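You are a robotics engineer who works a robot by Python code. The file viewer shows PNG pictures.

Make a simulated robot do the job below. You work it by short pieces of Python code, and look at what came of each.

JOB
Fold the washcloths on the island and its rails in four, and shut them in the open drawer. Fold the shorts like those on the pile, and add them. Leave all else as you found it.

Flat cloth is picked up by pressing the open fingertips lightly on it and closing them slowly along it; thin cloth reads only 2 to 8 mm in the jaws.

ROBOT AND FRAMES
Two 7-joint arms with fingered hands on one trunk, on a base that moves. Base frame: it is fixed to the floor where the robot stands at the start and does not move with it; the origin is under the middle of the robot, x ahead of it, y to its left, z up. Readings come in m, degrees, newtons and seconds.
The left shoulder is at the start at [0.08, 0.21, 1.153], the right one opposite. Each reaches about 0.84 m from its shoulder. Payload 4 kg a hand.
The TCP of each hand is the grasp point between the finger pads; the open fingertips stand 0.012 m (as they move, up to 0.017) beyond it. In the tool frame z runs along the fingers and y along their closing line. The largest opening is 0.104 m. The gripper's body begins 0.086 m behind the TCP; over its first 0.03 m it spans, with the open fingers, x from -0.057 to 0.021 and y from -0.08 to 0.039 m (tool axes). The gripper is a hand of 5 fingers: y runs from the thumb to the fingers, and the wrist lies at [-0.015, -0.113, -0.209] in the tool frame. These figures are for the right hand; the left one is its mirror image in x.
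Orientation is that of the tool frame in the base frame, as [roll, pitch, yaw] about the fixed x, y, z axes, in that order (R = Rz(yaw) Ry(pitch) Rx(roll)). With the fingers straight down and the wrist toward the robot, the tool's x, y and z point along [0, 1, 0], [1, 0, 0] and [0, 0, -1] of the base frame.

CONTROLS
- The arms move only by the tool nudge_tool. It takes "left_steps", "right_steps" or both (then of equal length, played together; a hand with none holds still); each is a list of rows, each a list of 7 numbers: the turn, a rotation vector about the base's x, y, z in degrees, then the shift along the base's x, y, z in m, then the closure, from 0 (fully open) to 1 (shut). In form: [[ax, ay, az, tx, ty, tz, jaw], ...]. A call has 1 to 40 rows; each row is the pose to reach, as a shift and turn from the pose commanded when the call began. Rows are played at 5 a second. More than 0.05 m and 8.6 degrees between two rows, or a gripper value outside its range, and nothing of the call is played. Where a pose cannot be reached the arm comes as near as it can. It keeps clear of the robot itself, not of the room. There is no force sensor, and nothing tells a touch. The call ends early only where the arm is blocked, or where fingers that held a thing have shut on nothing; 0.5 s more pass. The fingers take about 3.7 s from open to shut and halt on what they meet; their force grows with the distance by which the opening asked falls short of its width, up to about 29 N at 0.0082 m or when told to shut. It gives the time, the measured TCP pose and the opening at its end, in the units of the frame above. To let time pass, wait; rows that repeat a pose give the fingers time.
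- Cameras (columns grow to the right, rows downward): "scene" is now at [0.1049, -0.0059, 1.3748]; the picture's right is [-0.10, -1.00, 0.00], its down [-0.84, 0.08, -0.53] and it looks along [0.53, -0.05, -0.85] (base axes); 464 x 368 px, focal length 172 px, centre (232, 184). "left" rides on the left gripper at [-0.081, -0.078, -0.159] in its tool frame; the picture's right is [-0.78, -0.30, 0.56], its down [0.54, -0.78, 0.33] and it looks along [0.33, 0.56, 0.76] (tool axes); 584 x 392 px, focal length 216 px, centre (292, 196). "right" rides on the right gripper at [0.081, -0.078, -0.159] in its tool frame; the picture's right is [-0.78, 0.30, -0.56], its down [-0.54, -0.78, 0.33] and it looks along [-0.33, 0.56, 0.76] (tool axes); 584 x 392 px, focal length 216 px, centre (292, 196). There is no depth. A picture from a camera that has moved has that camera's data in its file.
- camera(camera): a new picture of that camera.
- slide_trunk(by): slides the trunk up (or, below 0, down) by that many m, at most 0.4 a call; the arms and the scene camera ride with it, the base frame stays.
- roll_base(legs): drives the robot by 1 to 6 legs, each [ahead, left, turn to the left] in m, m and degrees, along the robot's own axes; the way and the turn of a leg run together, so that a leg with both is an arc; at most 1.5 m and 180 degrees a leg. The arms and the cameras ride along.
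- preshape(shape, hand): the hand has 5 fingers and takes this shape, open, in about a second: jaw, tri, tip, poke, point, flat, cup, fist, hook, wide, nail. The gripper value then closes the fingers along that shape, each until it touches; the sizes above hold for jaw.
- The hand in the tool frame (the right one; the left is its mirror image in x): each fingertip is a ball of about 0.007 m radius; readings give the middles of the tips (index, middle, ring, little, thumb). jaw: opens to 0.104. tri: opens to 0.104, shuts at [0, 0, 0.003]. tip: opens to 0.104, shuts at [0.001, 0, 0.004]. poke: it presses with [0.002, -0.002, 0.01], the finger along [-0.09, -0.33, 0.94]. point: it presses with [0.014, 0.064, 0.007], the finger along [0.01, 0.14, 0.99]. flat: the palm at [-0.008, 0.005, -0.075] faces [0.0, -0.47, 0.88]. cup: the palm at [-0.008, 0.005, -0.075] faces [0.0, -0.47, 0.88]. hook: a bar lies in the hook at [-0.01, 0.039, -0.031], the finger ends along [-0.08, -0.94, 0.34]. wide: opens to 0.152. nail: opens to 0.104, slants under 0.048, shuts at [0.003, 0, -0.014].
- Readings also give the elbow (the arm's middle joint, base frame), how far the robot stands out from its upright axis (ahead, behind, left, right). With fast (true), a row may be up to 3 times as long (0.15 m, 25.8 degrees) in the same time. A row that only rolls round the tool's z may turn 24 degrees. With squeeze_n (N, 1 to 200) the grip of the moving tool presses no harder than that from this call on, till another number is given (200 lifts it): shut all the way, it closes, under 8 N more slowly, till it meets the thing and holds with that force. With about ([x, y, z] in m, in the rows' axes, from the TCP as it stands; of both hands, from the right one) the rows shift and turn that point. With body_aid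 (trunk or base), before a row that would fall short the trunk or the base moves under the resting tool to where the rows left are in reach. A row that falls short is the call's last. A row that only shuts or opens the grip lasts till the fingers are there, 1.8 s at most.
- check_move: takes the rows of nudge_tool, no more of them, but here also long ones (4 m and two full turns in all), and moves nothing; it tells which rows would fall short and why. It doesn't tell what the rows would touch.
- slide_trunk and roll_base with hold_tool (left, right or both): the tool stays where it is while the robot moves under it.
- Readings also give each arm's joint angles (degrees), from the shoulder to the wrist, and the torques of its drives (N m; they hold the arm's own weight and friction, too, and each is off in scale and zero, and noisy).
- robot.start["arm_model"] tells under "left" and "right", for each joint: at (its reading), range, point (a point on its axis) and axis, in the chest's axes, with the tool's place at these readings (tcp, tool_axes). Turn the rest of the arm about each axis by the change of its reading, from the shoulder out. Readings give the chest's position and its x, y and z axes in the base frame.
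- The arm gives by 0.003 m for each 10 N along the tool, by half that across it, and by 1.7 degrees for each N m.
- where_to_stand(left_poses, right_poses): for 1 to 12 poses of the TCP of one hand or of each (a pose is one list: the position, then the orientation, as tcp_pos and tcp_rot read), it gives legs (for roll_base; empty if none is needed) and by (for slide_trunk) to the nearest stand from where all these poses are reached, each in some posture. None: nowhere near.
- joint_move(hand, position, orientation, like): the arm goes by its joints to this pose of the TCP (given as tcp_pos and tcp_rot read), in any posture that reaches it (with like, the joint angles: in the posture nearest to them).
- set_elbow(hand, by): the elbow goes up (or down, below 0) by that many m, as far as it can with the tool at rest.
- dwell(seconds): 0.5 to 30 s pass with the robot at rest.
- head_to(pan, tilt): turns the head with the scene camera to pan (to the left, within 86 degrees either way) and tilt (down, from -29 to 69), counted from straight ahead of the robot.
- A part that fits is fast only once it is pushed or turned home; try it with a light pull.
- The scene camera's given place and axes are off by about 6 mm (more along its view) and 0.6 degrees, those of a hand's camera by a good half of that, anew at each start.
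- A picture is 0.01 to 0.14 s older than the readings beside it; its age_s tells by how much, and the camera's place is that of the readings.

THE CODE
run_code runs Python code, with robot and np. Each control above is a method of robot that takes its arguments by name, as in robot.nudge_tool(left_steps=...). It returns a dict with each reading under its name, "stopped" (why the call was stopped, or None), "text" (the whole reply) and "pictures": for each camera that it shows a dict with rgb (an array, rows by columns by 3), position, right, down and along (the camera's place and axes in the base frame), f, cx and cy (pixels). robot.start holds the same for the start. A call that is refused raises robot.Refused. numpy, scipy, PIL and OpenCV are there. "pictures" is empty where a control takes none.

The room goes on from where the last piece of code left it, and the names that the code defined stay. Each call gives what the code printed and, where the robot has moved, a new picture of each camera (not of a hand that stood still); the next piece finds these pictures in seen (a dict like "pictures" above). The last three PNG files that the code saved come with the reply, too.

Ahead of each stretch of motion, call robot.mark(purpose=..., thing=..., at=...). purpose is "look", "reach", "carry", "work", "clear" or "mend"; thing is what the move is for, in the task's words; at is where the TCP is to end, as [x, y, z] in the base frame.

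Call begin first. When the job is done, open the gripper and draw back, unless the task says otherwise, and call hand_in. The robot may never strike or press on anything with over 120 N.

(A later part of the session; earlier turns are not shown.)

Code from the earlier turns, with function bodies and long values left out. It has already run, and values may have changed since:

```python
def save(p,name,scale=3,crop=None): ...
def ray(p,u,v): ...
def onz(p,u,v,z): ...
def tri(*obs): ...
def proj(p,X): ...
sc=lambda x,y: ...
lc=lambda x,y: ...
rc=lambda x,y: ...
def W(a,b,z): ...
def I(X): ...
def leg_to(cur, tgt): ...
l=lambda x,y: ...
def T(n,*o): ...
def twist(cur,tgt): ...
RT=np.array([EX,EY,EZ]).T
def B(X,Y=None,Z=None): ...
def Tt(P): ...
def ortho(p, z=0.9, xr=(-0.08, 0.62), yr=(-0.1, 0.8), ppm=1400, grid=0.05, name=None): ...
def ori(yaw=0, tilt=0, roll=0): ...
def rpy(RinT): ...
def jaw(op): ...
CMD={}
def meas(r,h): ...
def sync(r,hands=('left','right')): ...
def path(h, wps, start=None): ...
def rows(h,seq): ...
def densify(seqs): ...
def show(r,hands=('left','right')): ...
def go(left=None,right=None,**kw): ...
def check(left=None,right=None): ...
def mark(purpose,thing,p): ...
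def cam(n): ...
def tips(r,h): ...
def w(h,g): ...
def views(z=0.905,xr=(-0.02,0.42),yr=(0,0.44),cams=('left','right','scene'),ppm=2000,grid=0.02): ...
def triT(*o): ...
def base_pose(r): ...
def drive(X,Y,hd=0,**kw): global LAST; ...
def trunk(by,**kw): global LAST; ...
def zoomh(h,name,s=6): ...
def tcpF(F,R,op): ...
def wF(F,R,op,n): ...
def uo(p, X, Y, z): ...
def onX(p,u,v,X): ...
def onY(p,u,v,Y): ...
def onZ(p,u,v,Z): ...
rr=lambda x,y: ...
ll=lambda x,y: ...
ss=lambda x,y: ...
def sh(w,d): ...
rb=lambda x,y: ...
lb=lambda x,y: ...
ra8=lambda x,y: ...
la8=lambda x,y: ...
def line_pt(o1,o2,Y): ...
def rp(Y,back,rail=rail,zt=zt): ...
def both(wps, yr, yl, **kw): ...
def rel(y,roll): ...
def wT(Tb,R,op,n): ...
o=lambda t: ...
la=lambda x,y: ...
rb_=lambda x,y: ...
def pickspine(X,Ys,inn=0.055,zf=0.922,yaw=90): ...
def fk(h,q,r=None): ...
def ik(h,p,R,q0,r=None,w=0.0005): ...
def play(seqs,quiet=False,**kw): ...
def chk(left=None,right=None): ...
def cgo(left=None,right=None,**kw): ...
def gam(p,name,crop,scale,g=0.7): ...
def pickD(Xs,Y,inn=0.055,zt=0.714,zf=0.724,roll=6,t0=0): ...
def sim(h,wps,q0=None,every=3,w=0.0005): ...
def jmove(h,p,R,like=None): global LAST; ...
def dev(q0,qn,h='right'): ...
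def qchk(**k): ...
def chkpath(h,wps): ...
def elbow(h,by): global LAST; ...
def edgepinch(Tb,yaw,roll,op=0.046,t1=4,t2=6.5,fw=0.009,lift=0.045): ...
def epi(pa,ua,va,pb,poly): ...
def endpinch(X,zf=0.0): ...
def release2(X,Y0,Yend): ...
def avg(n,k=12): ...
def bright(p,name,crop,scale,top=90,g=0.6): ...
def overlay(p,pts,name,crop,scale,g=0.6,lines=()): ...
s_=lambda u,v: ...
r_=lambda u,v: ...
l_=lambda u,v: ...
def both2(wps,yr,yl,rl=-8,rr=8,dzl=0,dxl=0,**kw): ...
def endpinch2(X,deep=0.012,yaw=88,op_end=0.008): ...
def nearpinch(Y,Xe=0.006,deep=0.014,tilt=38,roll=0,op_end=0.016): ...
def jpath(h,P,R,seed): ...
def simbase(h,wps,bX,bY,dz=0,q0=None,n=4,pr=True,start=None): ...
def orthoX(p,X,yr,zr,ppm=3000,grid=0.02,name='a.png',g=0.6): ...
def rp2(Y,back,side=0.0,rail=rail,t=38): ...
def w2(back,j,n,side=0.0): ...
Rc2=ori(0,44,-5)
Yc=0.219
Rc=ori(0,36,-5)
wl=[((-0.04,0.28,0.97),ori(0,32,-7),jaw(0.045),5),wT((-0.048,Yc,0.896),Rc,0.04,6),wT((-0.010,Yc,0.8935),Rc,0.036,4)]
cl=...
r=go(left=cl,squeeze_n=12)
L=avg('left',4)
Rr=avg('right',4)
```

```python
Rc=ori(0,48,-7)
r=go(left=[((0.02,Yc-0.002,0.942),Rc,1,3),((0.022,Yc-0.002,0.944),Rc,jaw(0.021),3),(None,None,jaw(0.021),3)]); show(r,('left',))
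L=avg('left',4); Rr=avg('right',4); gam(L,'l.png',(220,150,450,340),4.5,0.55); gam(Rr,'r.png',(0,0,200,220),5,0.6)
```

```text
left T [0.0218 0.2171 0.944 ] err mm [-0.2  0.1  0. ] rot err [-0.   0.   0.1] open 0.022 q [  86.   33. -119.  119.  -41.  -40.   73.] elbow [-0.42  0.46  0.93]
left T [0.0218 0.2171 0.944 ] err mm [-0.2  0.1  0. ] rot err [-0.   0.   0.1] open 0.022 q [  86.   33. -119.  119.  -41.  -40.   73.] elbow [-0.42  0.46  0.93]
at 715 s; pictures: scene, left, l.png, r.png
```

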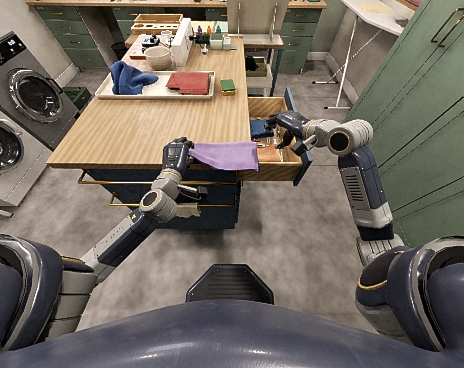

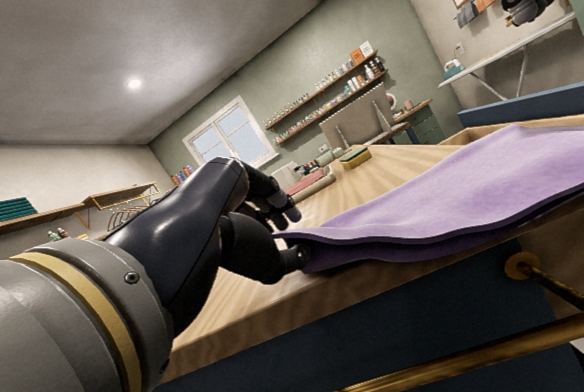

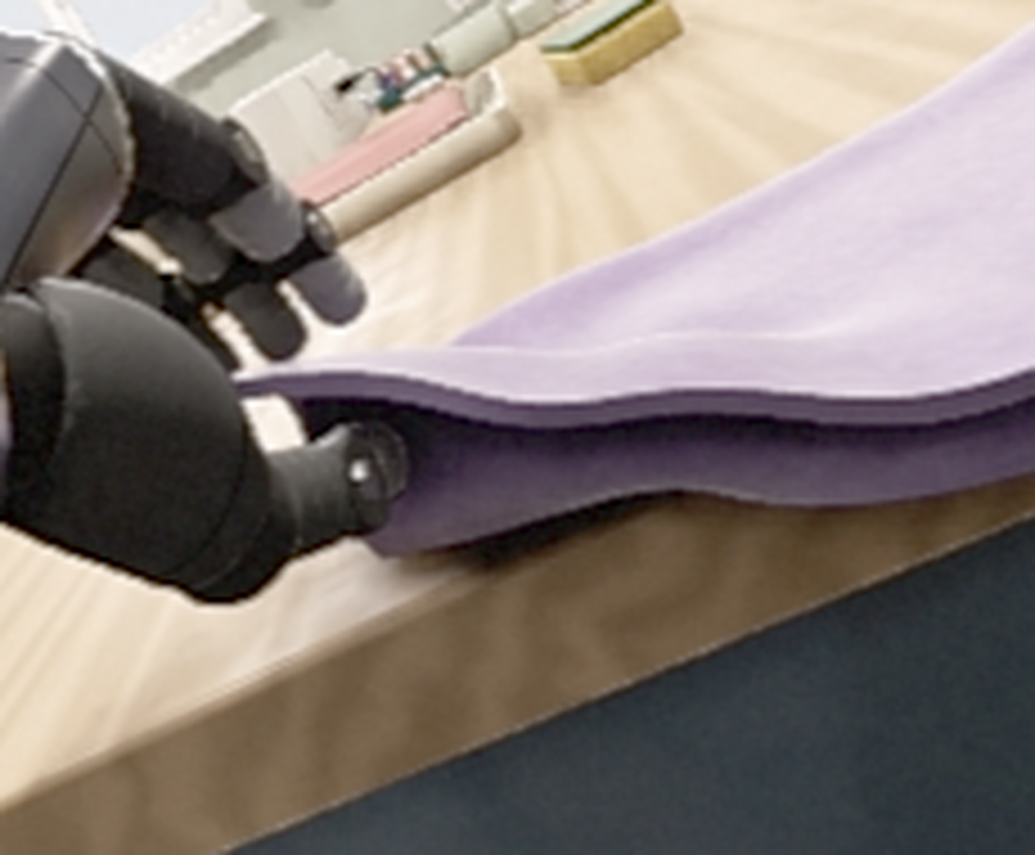

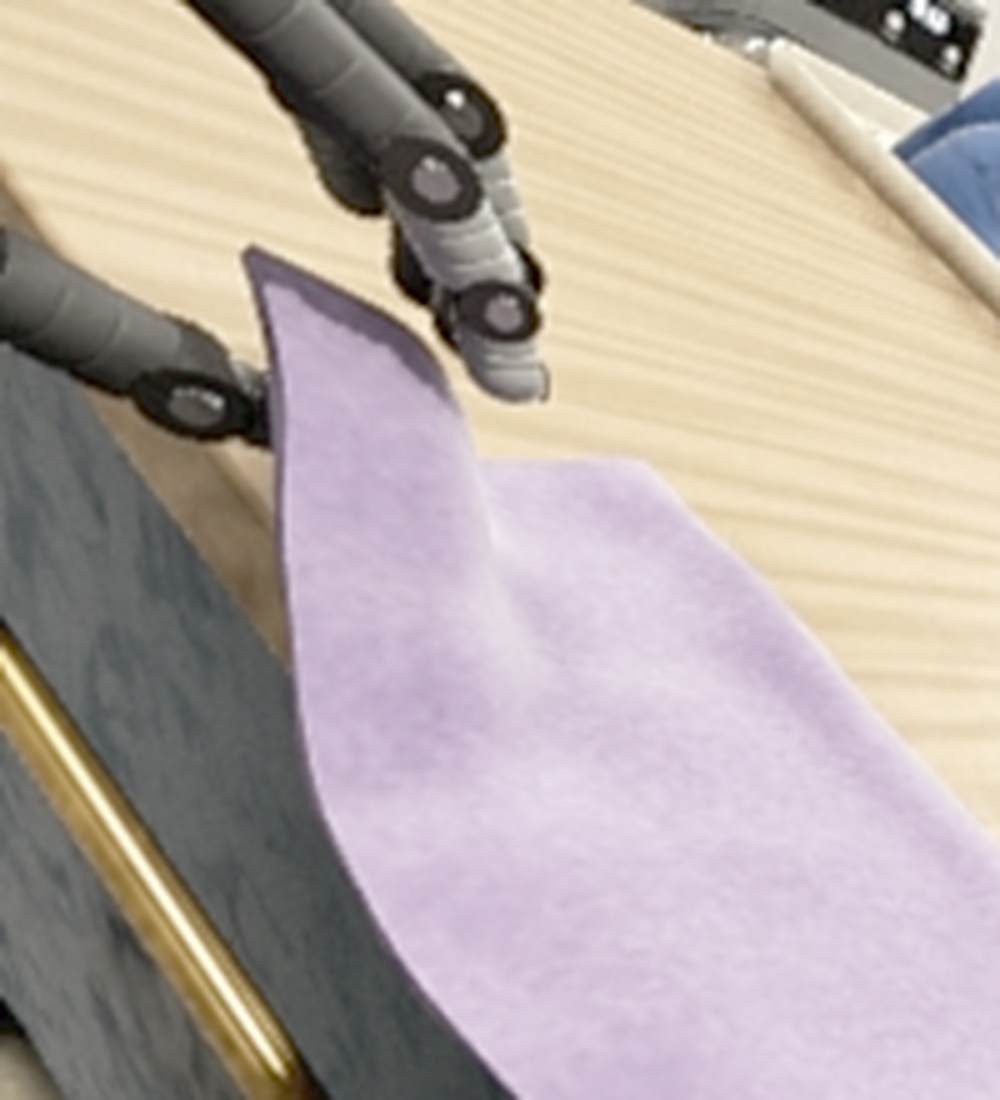

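```python
S=avg('scene',6)
l_=lambda u,v:(L,220+u/4.5,150+v/4.5)
edge=[(250/5,247/5),(272/5,370/5),(282/5,540/5),(300/5,740/5),(330/5,840/5),(420/5,990/5)]
for u,v in [(260,385),(360,380),(450,400),(550,415),(700,400),(900,410)]: print('top edge',epi(*l_(u,v),Rr,edge))
print('corner',onY(Rr,250/5,247/5,0.235).round(3), 'bottom corner on table',onZ(*l_(385,557),0.902).round(3), onZ(*l_(470,545),0.902).round(3),onZ(*l_(800,505),0.897).round(3))
print(tips(r,'left').round(4))
```

```text
top edge (array([-0.004,  0.219,  0.958]), 0.0)
top edge (array([-0.008,  0.202,  0.952]), 0.0002)
top edge (array([-0.011,  0.191,  0.943]), 0.0002)
top edge (array([-0.015,  0.178,  0.935]), 0.0003)
top edge (array([-0.02 ,  0.157,  0.929]), 0.0001)
top edge (array([-0.026,  0.136,  0.919]), 0.0)
corner [-0.     0.235  0.961] bottom corner on table [0.031 0.231 0.902] [0.021 0.21  0.902] [-0.003  0.152  0.897]
[[0.0365 0.2098 0.9554]
 [0.0373 0.2277 0.9534]
 [0.0365 0.2443 0.9553]
 [0.0302 0.2607 0.9633]
 [0.0124 0.2159 0.9293]]
at 715 s; pictures: none, as the robot has not moved
```

```python
r=go(left=[wT((0.004,0.216,0.936),Rc,0.024,2),wT((0.003,0.216,0.944),Rc,0.018,2),wT((0.004,0.216,0.945),Rc,0.003,4),(None,None,1,2),(None,None,1,1)],squeeze_n=12); show(r,('left',))
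r=go(left=[((0.012,0.216,0.972),ori(0,40,-9),1,4)]); 
L=avg('left',4); Rr=avg('right',4); gam(L,'l.png',(220,150,480,360),4,0.55); gam(Rr,'r.png',(0,0,200,220),5,0.6)
```

```text
left T [0.0075 0.2163 0.9533] err mm [ 0. -0. -0.] rot err [-0.  0.  0.] open 0.0073 q [  88.   34. -122.  122.  -41.  -42.   73.] elbow [-0.42  0.47  0.93]
left T [0.0075 0.2163 0.9533] err mm [ 0. -0. -0.] rot err [-0.  0.  0.] open 0.0073 q [  88.   34. -122.  122.  -41.  -42.   73.] elbow [-0.42  0.47  0.93]
left T [0.0115 0.2159 0.9724] err mm [-0.5 -0.1  0.4] rot err [-0.1 -0.2 -0.1] open 0.0067 q [  76.   40. -106.  126.  -17.  -51.   62.] elbow [-0.38  0.49  0.95]
at 719 s; pictures: scene, left, l.png, r.png
```

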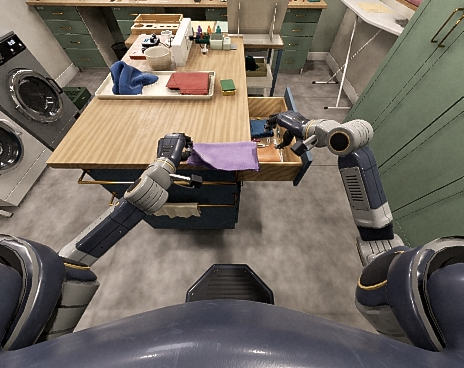

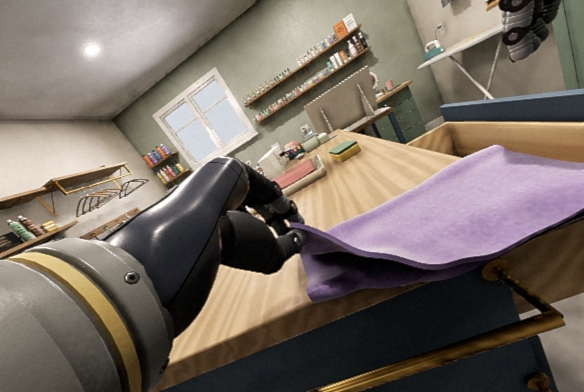

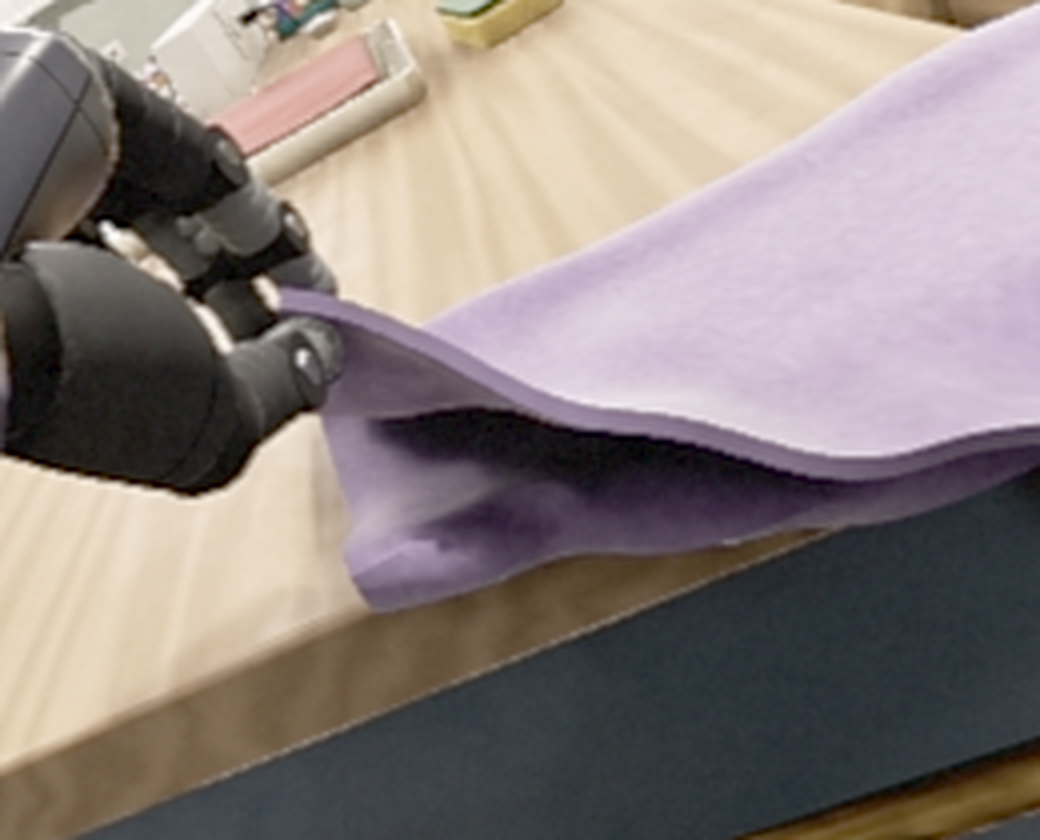

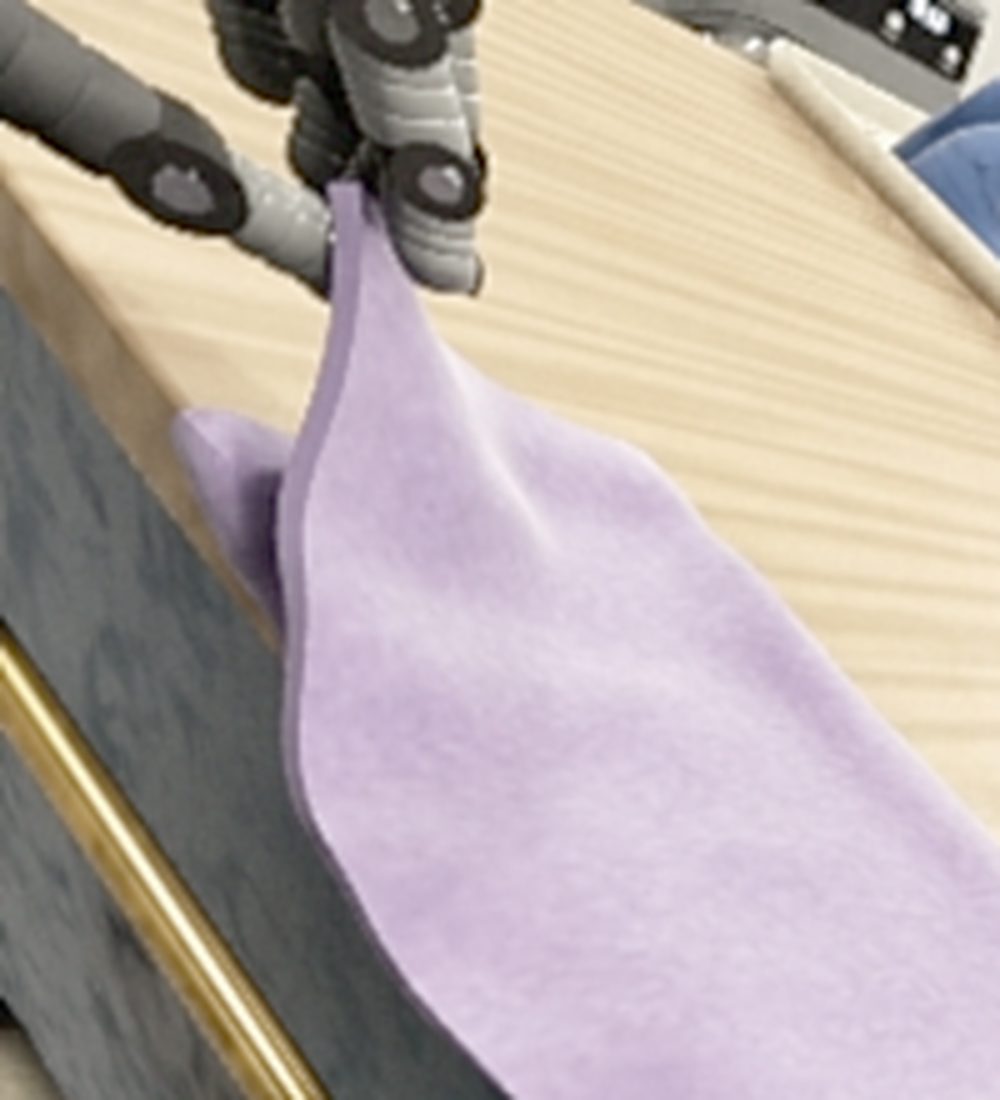

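```python
wl=[((0.055,0.21,1.04),ori(0,32,-14),1,5),((0.105,0.205,1.14),ori(-3,28,-24),1,6),((0.13,0.225,1.24),ori(-7,26,-34),1,6),((0.135,0.24,1.295),ori(-10,26,-40),1,5)]
mark('mend','purple washcloth, hang it by a corner',wl[-1][0])
r=cgo(wl,None); show(r,('left',)); robot.dwell(seconds=2)
S=avg('scene',4); Rr=avg('right',4); L=avg('left',4)
gam(S,'s.png',(130,0,280,170),6,0.6); gam(Rr,'r.png',(0,0,330,220),3.5,0.6); gam(L,'l.png',(200,170,400,392),4.5,0.6)
```

```text
left T [0.1353 0.2403 1.2953] err mm [0.3 0.3 0.3] rot err [ 0.  -0.3  0.2] open 0.0037 q [ 42.  90. -41.  70.  93. -65.  19.] elbow [-0.2   0.5   1.16]
left T [0.1353 0.2403 1.2953] err mm [0.3 0.3 0.3] rot err [ 0.  -0.3  0.2] open 0.0037 q [ 42.  90. -41.  70.  93. -65.  19.] elbow [-0.2   0.5   1.16]
at 728 s; pictures: scene, left, s.png, r.png, l.png
```

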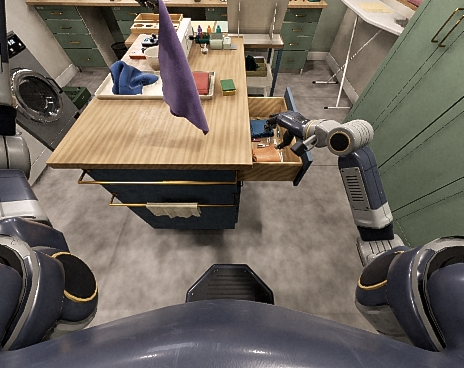

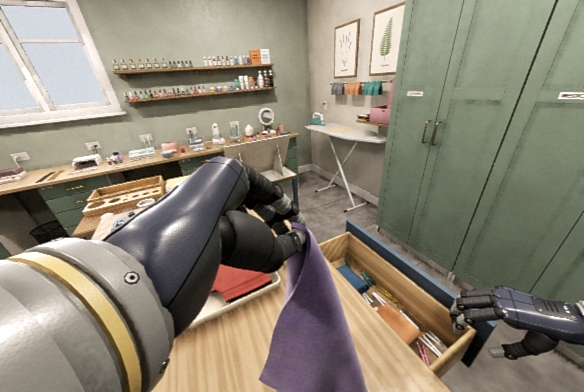

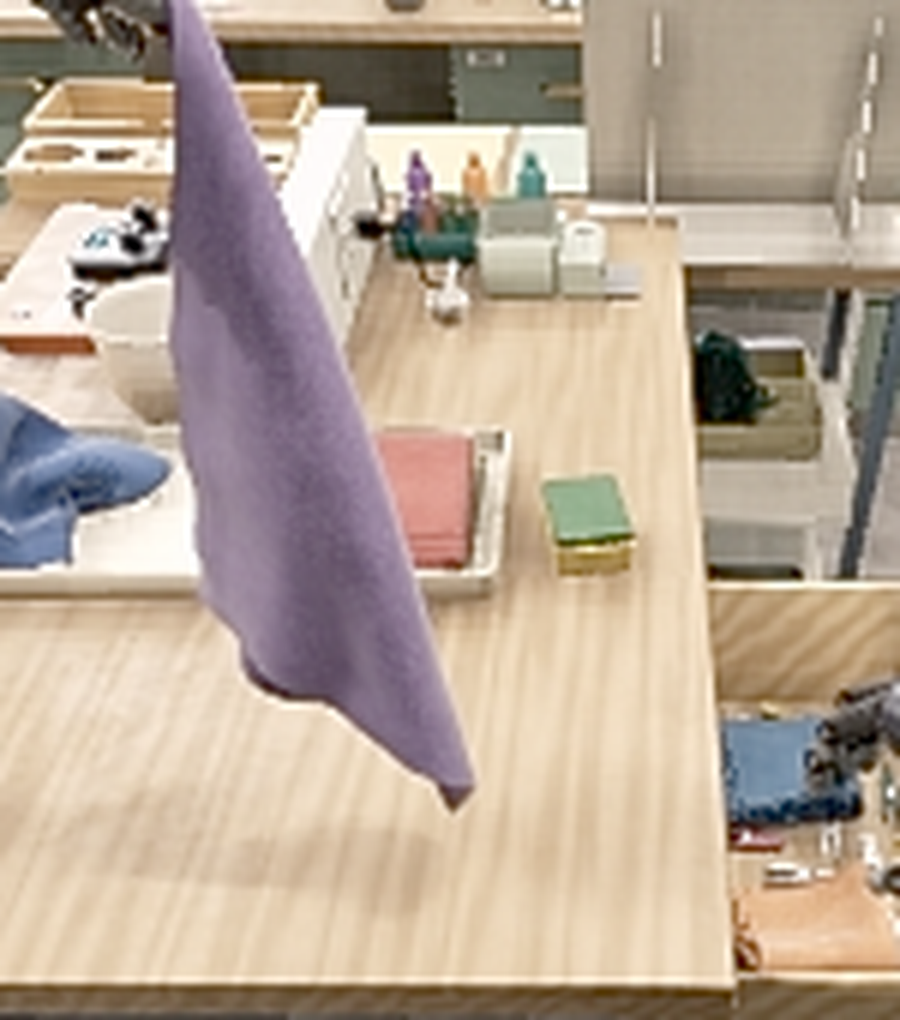

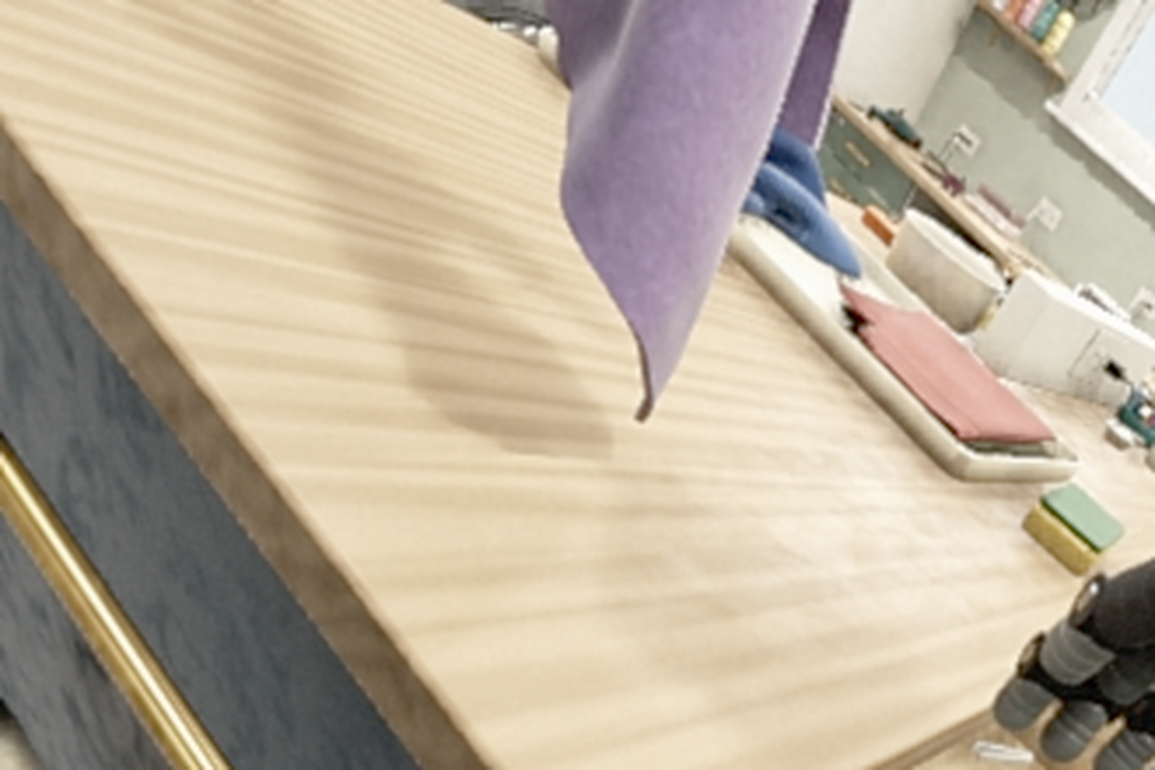

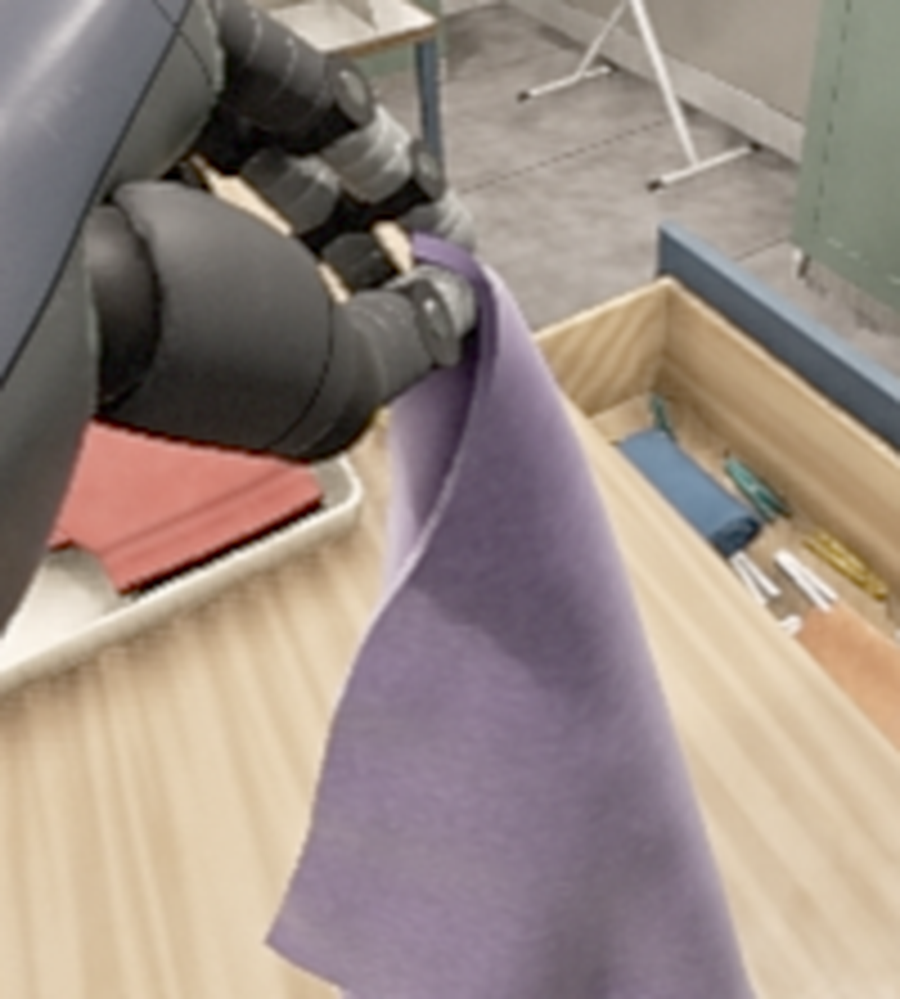

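```python
def ray_at_dist(p,u,v,P0,Ld):
    o,d=ray(p,u,v); o=Tt(o); d=RT.T@d; d=d/np.linalg.norm(d); w=o-P0; b=w@d; disc=b*b-(w@w-Ld**2)
    return [(o+d*t).round(3) for t in (-b-np.sqrt(max(disc,0)),-b+np.sqrt(max(disc,0)))],disc
pa=CMD['left'][0]
Rb0=Rr
for Ld in (0.235,0.245): print('b',ray_at_dist(Rr,817/3.5,150/3.5,pa,Ld))
print('d',triT((L,200+268/4.5,170+942/4.5),(S,130+200/6,595/6)))
print('c',triT((Rr,641/3.5,421/3.5),(S,130+456/6,812/6)))
for u,v in [(400,530),(440,660)]: print('crease',epi(S,130+u/6,v/6,Rr,[(660/3.5,390/3.5),(740/3.5,210/3.5),(815/3.5,0)]))
```

```text
b ([array([0.15 , 0.18 , 1.059]), array([0.15 , 0.18 , 1.059])], np.float64(-0.004486880928705528))
b ([array([0.137, 0.168, 1.061]), array([0.162, 0.192, 1.056])], np.float64(0.0003131190712944709))
d (array([0.151, 0.304, 1.065]), [0.0043, 0.0043])
c (array([0.126, 0.183, 0.93 ]), [0.0005, 0.0005])
crease (array([0.139, 0.193, 1.1  ]), 0.0049)
crease (array([0.124, 0.177, 1.042]), 0.0)
at 728 s; pictures: none, as the robot has not moved
```

```python
wl=[((0.13,0.28,1.30),ori(-3,28,-10),1,6),((0.12,0.32,1.305),ori(8,30,28),1,8)]
sim('left',wl); 
r=cgo(wl,None); show(r,('left',)); robot.dwell(seconds=2)
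S=avg('scene',4); Rr=avg('right',4); L=avg('left',4)
gam(S,'s.png',(100,0,250,170),6,0.6); gam(Rr,'r.png',(0,0,330,220),3.5,0.6); gam(L,'l.png',(200,170,480,392),4,0.6)
```

```text
[0.13 0.26 1.3 ] [ 45.  98. -47.  76.  82. -66.  28.] 0.0 elb [-0.21  0.51  1.2 ] wr [-0.04  0.38  1.41]
[0.13 0.28 1.3 ] [ 47. 105. -52.  80.  72. -69.  35.] 0.0 elb [-0.22  0.51  1.24] wr [-0.06  0.34  1.43]
[0.13 0.3  1.3 ] [ 46. 113. -59.  82.  63. -76.  41.] 0.0 elb [-0.23  0.5   1.28] wr [-0.07  0.29  1.43]
[0.12 0.32 1.3 ] [ 42. 120. -68.  82.  56. -85.  45.] 0.0 elb [-0.23  0.48  1.32] wr [-0.07  0.25  1.43]
[0.12 0.32 1.3 ] [ 36. 124. -76.  81.  51. -91.  47.] 0.0 elb [-0.22  0.45  1.34] wr [-0.06  0.21  1.41]
left T [0.1197 0.3201 1.3053] err mm [-0.3  0.1  0.3] rot err [ 0.1 -0.2 -0.1] open 0.0032 q [  28.  107.  -58.   81.   28. -102.   34.] elbow [-0.17  0.44  1.26]
left T [0.1197 0.3201 1.3053] err mm [-0.3  0.1  0.3] rot err [ 0.1 -0.2 -0.1] open 0.0032 q [  28.  107.  -58.   81.   28. -102.   34.] elbow [-0.17  0.44  1.26]
at 736 s; pictures: scene, left, s.png, r.png, l.png
```

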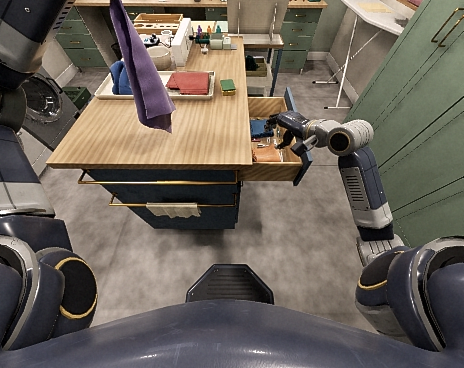

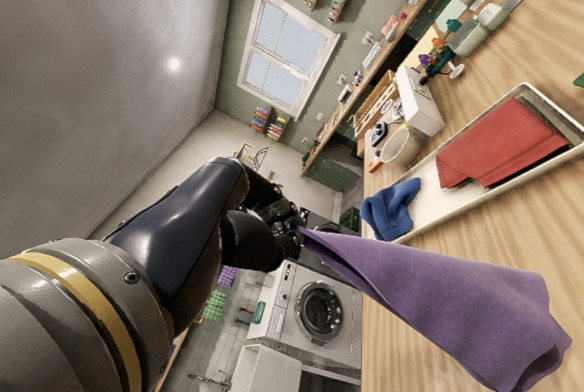

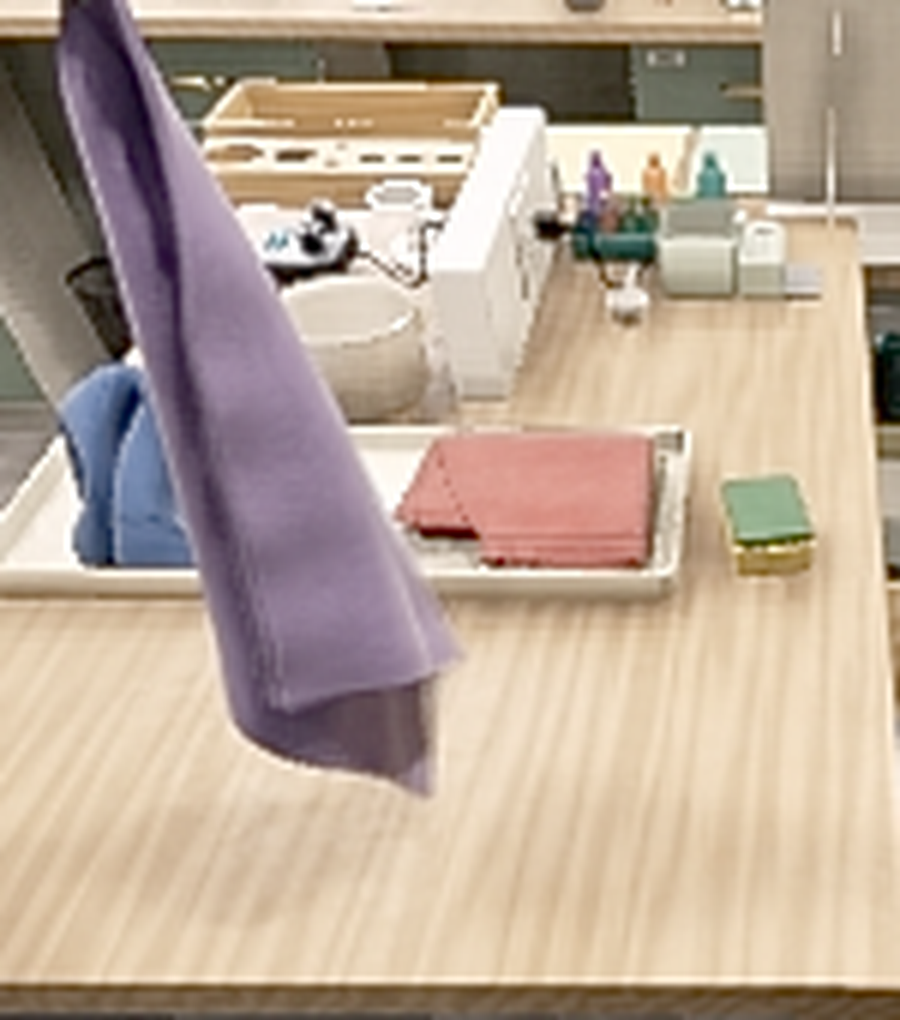

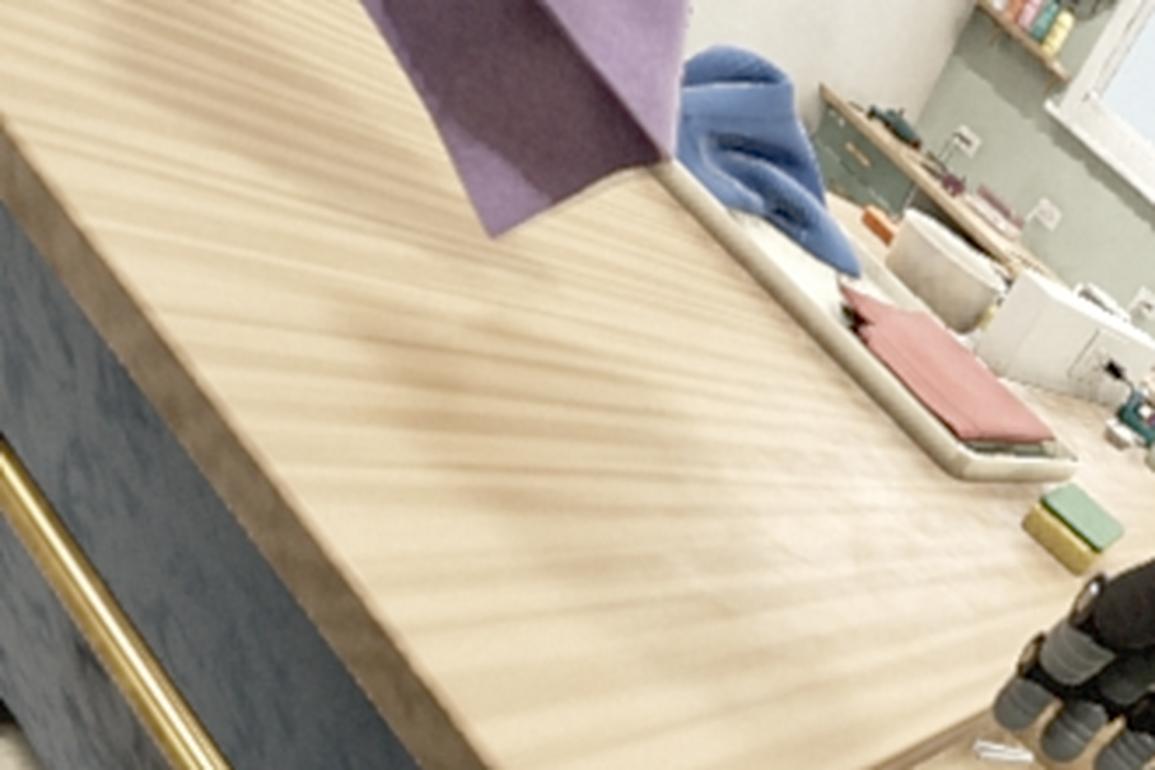

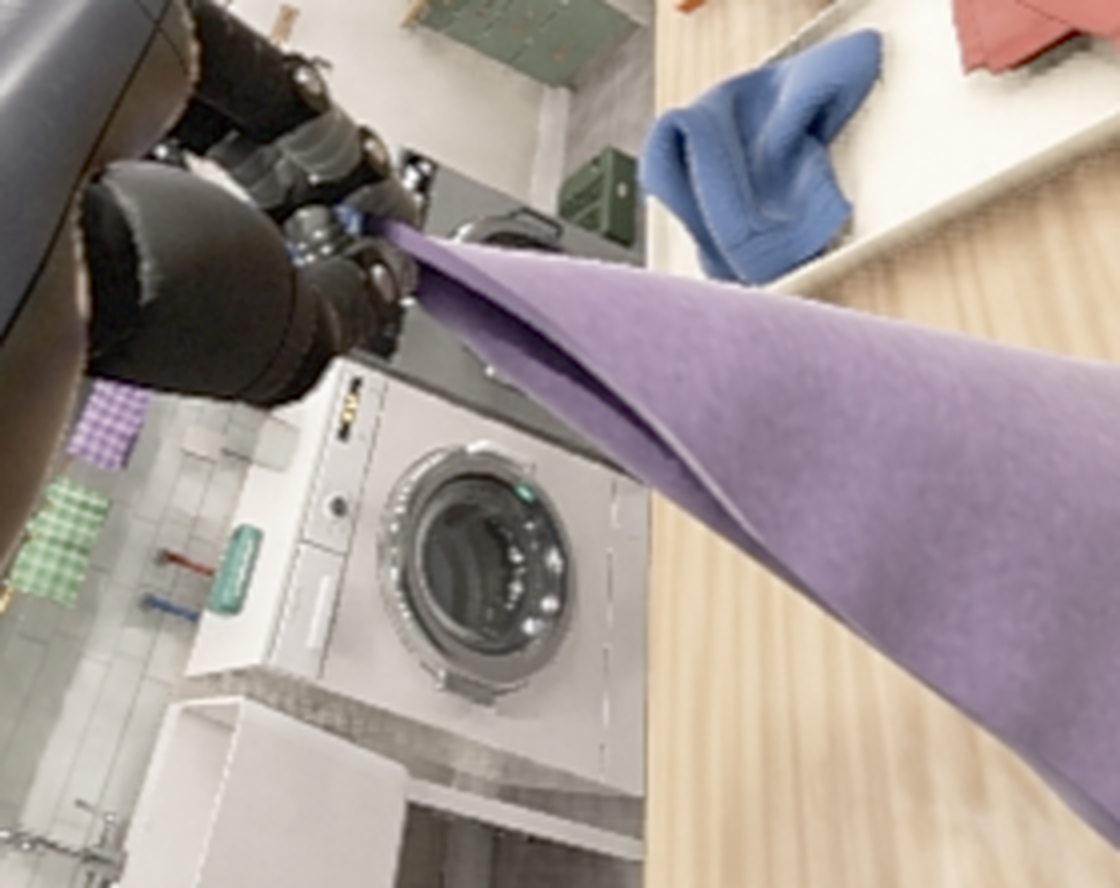

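```python
r=robot.dwell(seconds=2); LAST=r; print(r['left_opening'])
S=avg('scene',4); Rr=avg('right',4); L=avg('left',4)
gam(S,'s.png',(110,30,200,150),9,0.6); gam(Rr,'r.png',(40,0,260,110),5,0.6); gam(L,'l.png',(380,220,584,392),5,0.6)
```

```text
0.0032
at 738 s; pictures: scene, s.png, r.png, l.png
```

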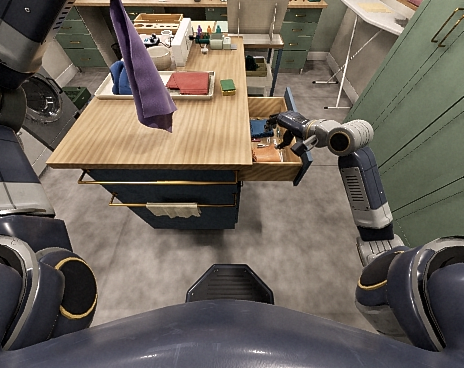

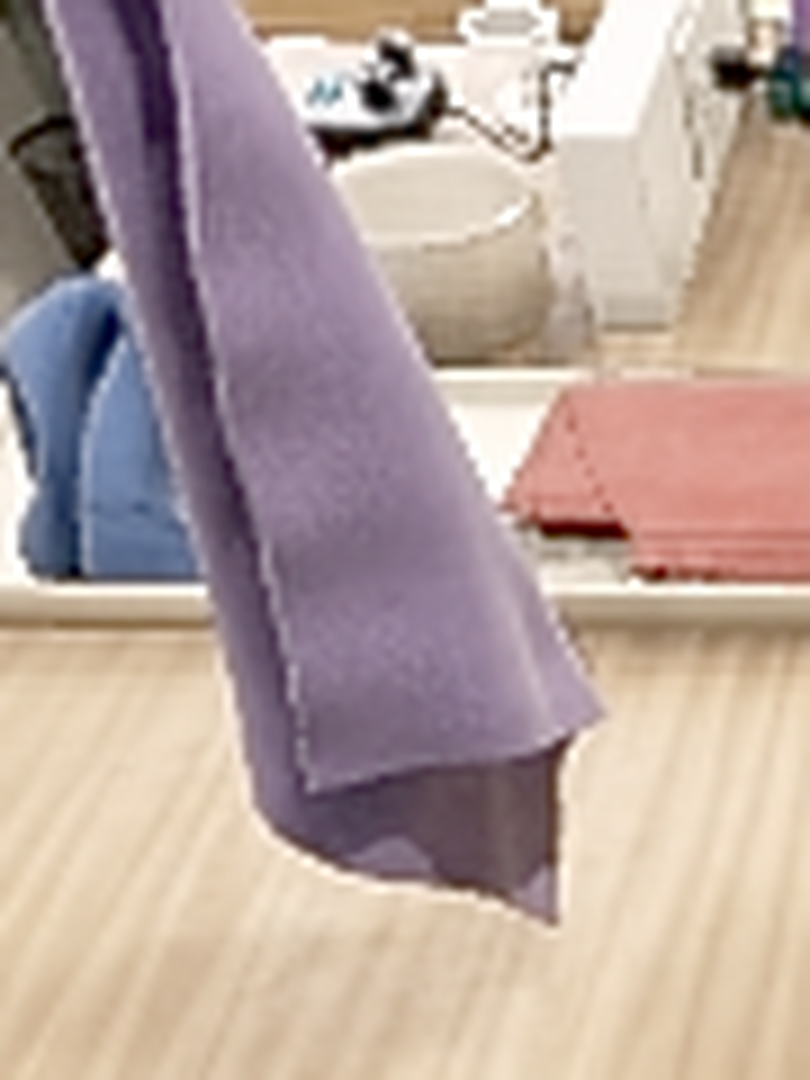

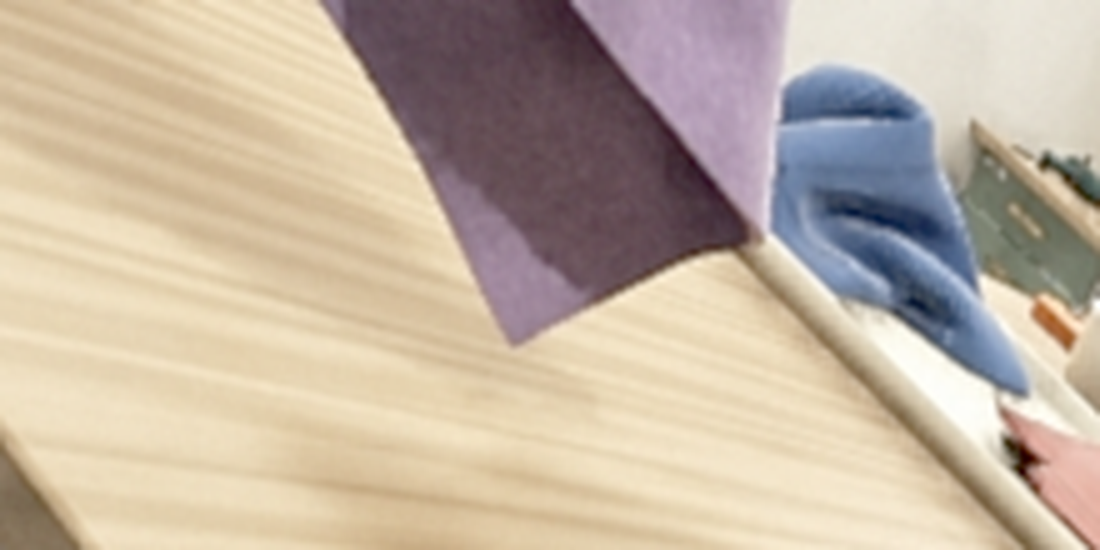

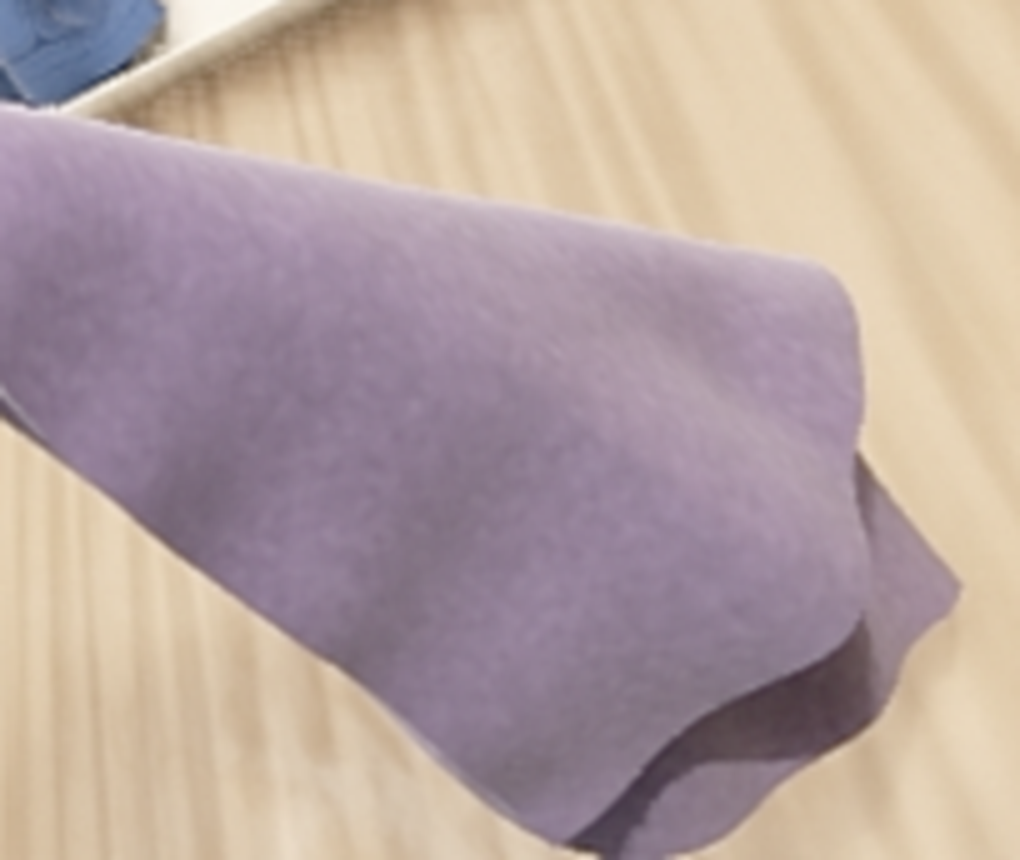

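```python
s_=lambda u,v:(S,110+u/9,30+v/9); l_=lambda u,v:(L,380+u/5,220+v/5)
print('d',triT(s_(307,795),l_(562,846)))
hem=[(380+u/5,220+v/5) for u,v in [(562,846),(630,780),(700,720),(800,668),(862,620),(858,450),(860,330)]]
for u,v in [(360,782),(420,765),(500,762),(560,742),(605,712)]: print('hem',epi(*s_(u,v),L,hem))
ed=[(380+u/5,220+v/5) for u,v in [(562,846),(470,785),(340,668),(160,530),(0,395)]]
for u,v in [(295,690),(268,560),(225,400)]: print('edge',epi(*s_(u,v),L,ed))
print('c',triT(s_(556,925),(Rr,40+515/5,347/5),l_(962,588)))
```

```text
d (array([0.068, 0.351, 1.051]), [0.0029, 0.0029])
hem (array([0.075, 0.337, 1.052]), 0.0)
hem (array([0.088, 0.32 , 1.049]), 0.0)
hem (array([0.103, 0.299, 1.039]), 0.0001)
hem (array([0.133, 0.287, 1.026]), 0.0)
hem (array([0.167, 0.278, 1.015]), 0.0)
edge (array([0.075, 0.344, 1.087]), 0.0)
edge (array([0.084, 0.339, 1.125]), 0.0001)
edge (array([0.093, 0.334, 1.167]), 0.0)
c (array([0.143, 0.318, 0.927]), [0.0016, 0.0036, 0.0048])
at 738 s; pictures: none, as the robot has not moved
```

```python
wl=[((0.11,0.30,1.305),ori(-45,30,28),1,10),((0.095,0.26,1.305),ori(-105,30,28),1,11)]
sim('left',wl,every=3); print(chkpath('left',wl))
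```

```text
[0.12 0.32 1.3 ] [ 36. 102. -50.  88.  37. -91.  24.] 0.0 elb [-0.18  0.48  1.23] wr [-0.09  0.26  1.41]
[0.12 0.31 1.3 ] [ 41.  97. -43.  90.  48. -82.  10.] 0.0 elb [-0.19  0.5   1.2 ] wr [-0.1   0.31  1.41]
[0.11 0.3  1.3 ] [ 43.  92. -36.  88.  62. -76.  -8.] 0.0 elb [-0.2   0.5   1.17] wr [-0.09  0.36  1.41]
[0.11 0.29 1.3 ] [ 42.  89. -30.  81.  77. -77. -27.] 0.0 elb [-0.2   0.5   1.16] wr [-0.07  0.41  1.41]
[0.1  0.28 1.3 ] [ 38.  89. -25.  70.  90. -82. -45.] 0.0 elb [-0.18  0.48  1.15] wr [-0.04  0.44  1.41]
[0.1  0.27 1.3 ] [ 33.  92. -22.  56. 100. -92. -60.] 0.0 elb [-0.16  0.46  1.17] wr [0.01 0.46 1.41]
[0.1  0.26 1.3 ] [  27.   99.  -20.   35.  106. -105.  -77.] 0.0 elb [-0.15  0.43  1.2 ] wr [0.06 0.47 1.41]
(True, 'every row is in reach\nleft fingertips at the last pose, as now bent (base frame): [[0.949, 0.327, 1.304], [0.956, 0.312, 1.311], [0.962, 0.2')
at 738 s; pictures: scene
```

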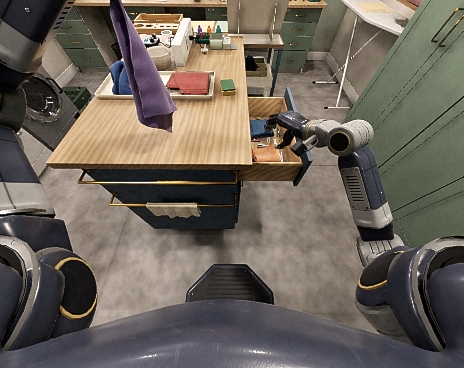

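```python
wl=[((0.11,0.30,1.305),ori(-40,30,28),1,10),((0.09,0.26,1.305),ori(-95,30,28),1,12)]
wr=[((0.07,-0.02,1.03),ori(45,25,12),jaw(0.045),10),((0.09,0.03,1.06),ori(58,25,22),jaw(0.04),12)]
mark('mend','purple washcloth, second corner',(0.14,0.24,1.07))
r=cgo(wl,wr); show(r); r=robot.dwell(seconds=3); LAST=r
S=avg('scene',4); Rr=avg('right',4); L=avg('left',4)
gam(S,'s.png',(130,0,250,150),7,0.6); gam(Rr,'r.png',(100,0,400,260),4,0.6); gam(L,'l.png',(380,220,584,392),5,0.6)
```

```text
left T [0.0905 0.26   1.305 ] err mm [ 0.5 -0.   0. ] rot err [-0.2  0.1  0. ] open 0.0022 q [ 32.  93. -21.  52. 104. -96. -64.] elbow [-0.16  0.46  1.17]
right T [0.0901 0.0318 1.0607] err mm [0.1 1.8 0.7] rot err [0.2 0.1 0.1] open 0.0413 q [ 28.  66. -45.  66.  99. -76. -31.] elbow [-0.18 -0.27  1.04]
left T [0.0905 0.26   1.305 ] err mm [ 0.5 -0.   0. ] rot err [-0.2  0.1  0. ] open 0.0022 q [ 32.  93. -21.  52. 104. -96. -64.] elbow [-0.16  0.46  1.17]
right T [0.0901 0.0318 1.0607] err mm [0.1 1.8 0.7] rot err [0.2 0.1 0.1] open 0.0413 q [ 28.  66. -45.  66.  99. -76. -31.] elbow [-0.18 -0.27  1.04]
at 750 s; pictures: scene, right, left, s.png, r.png, l.png
```

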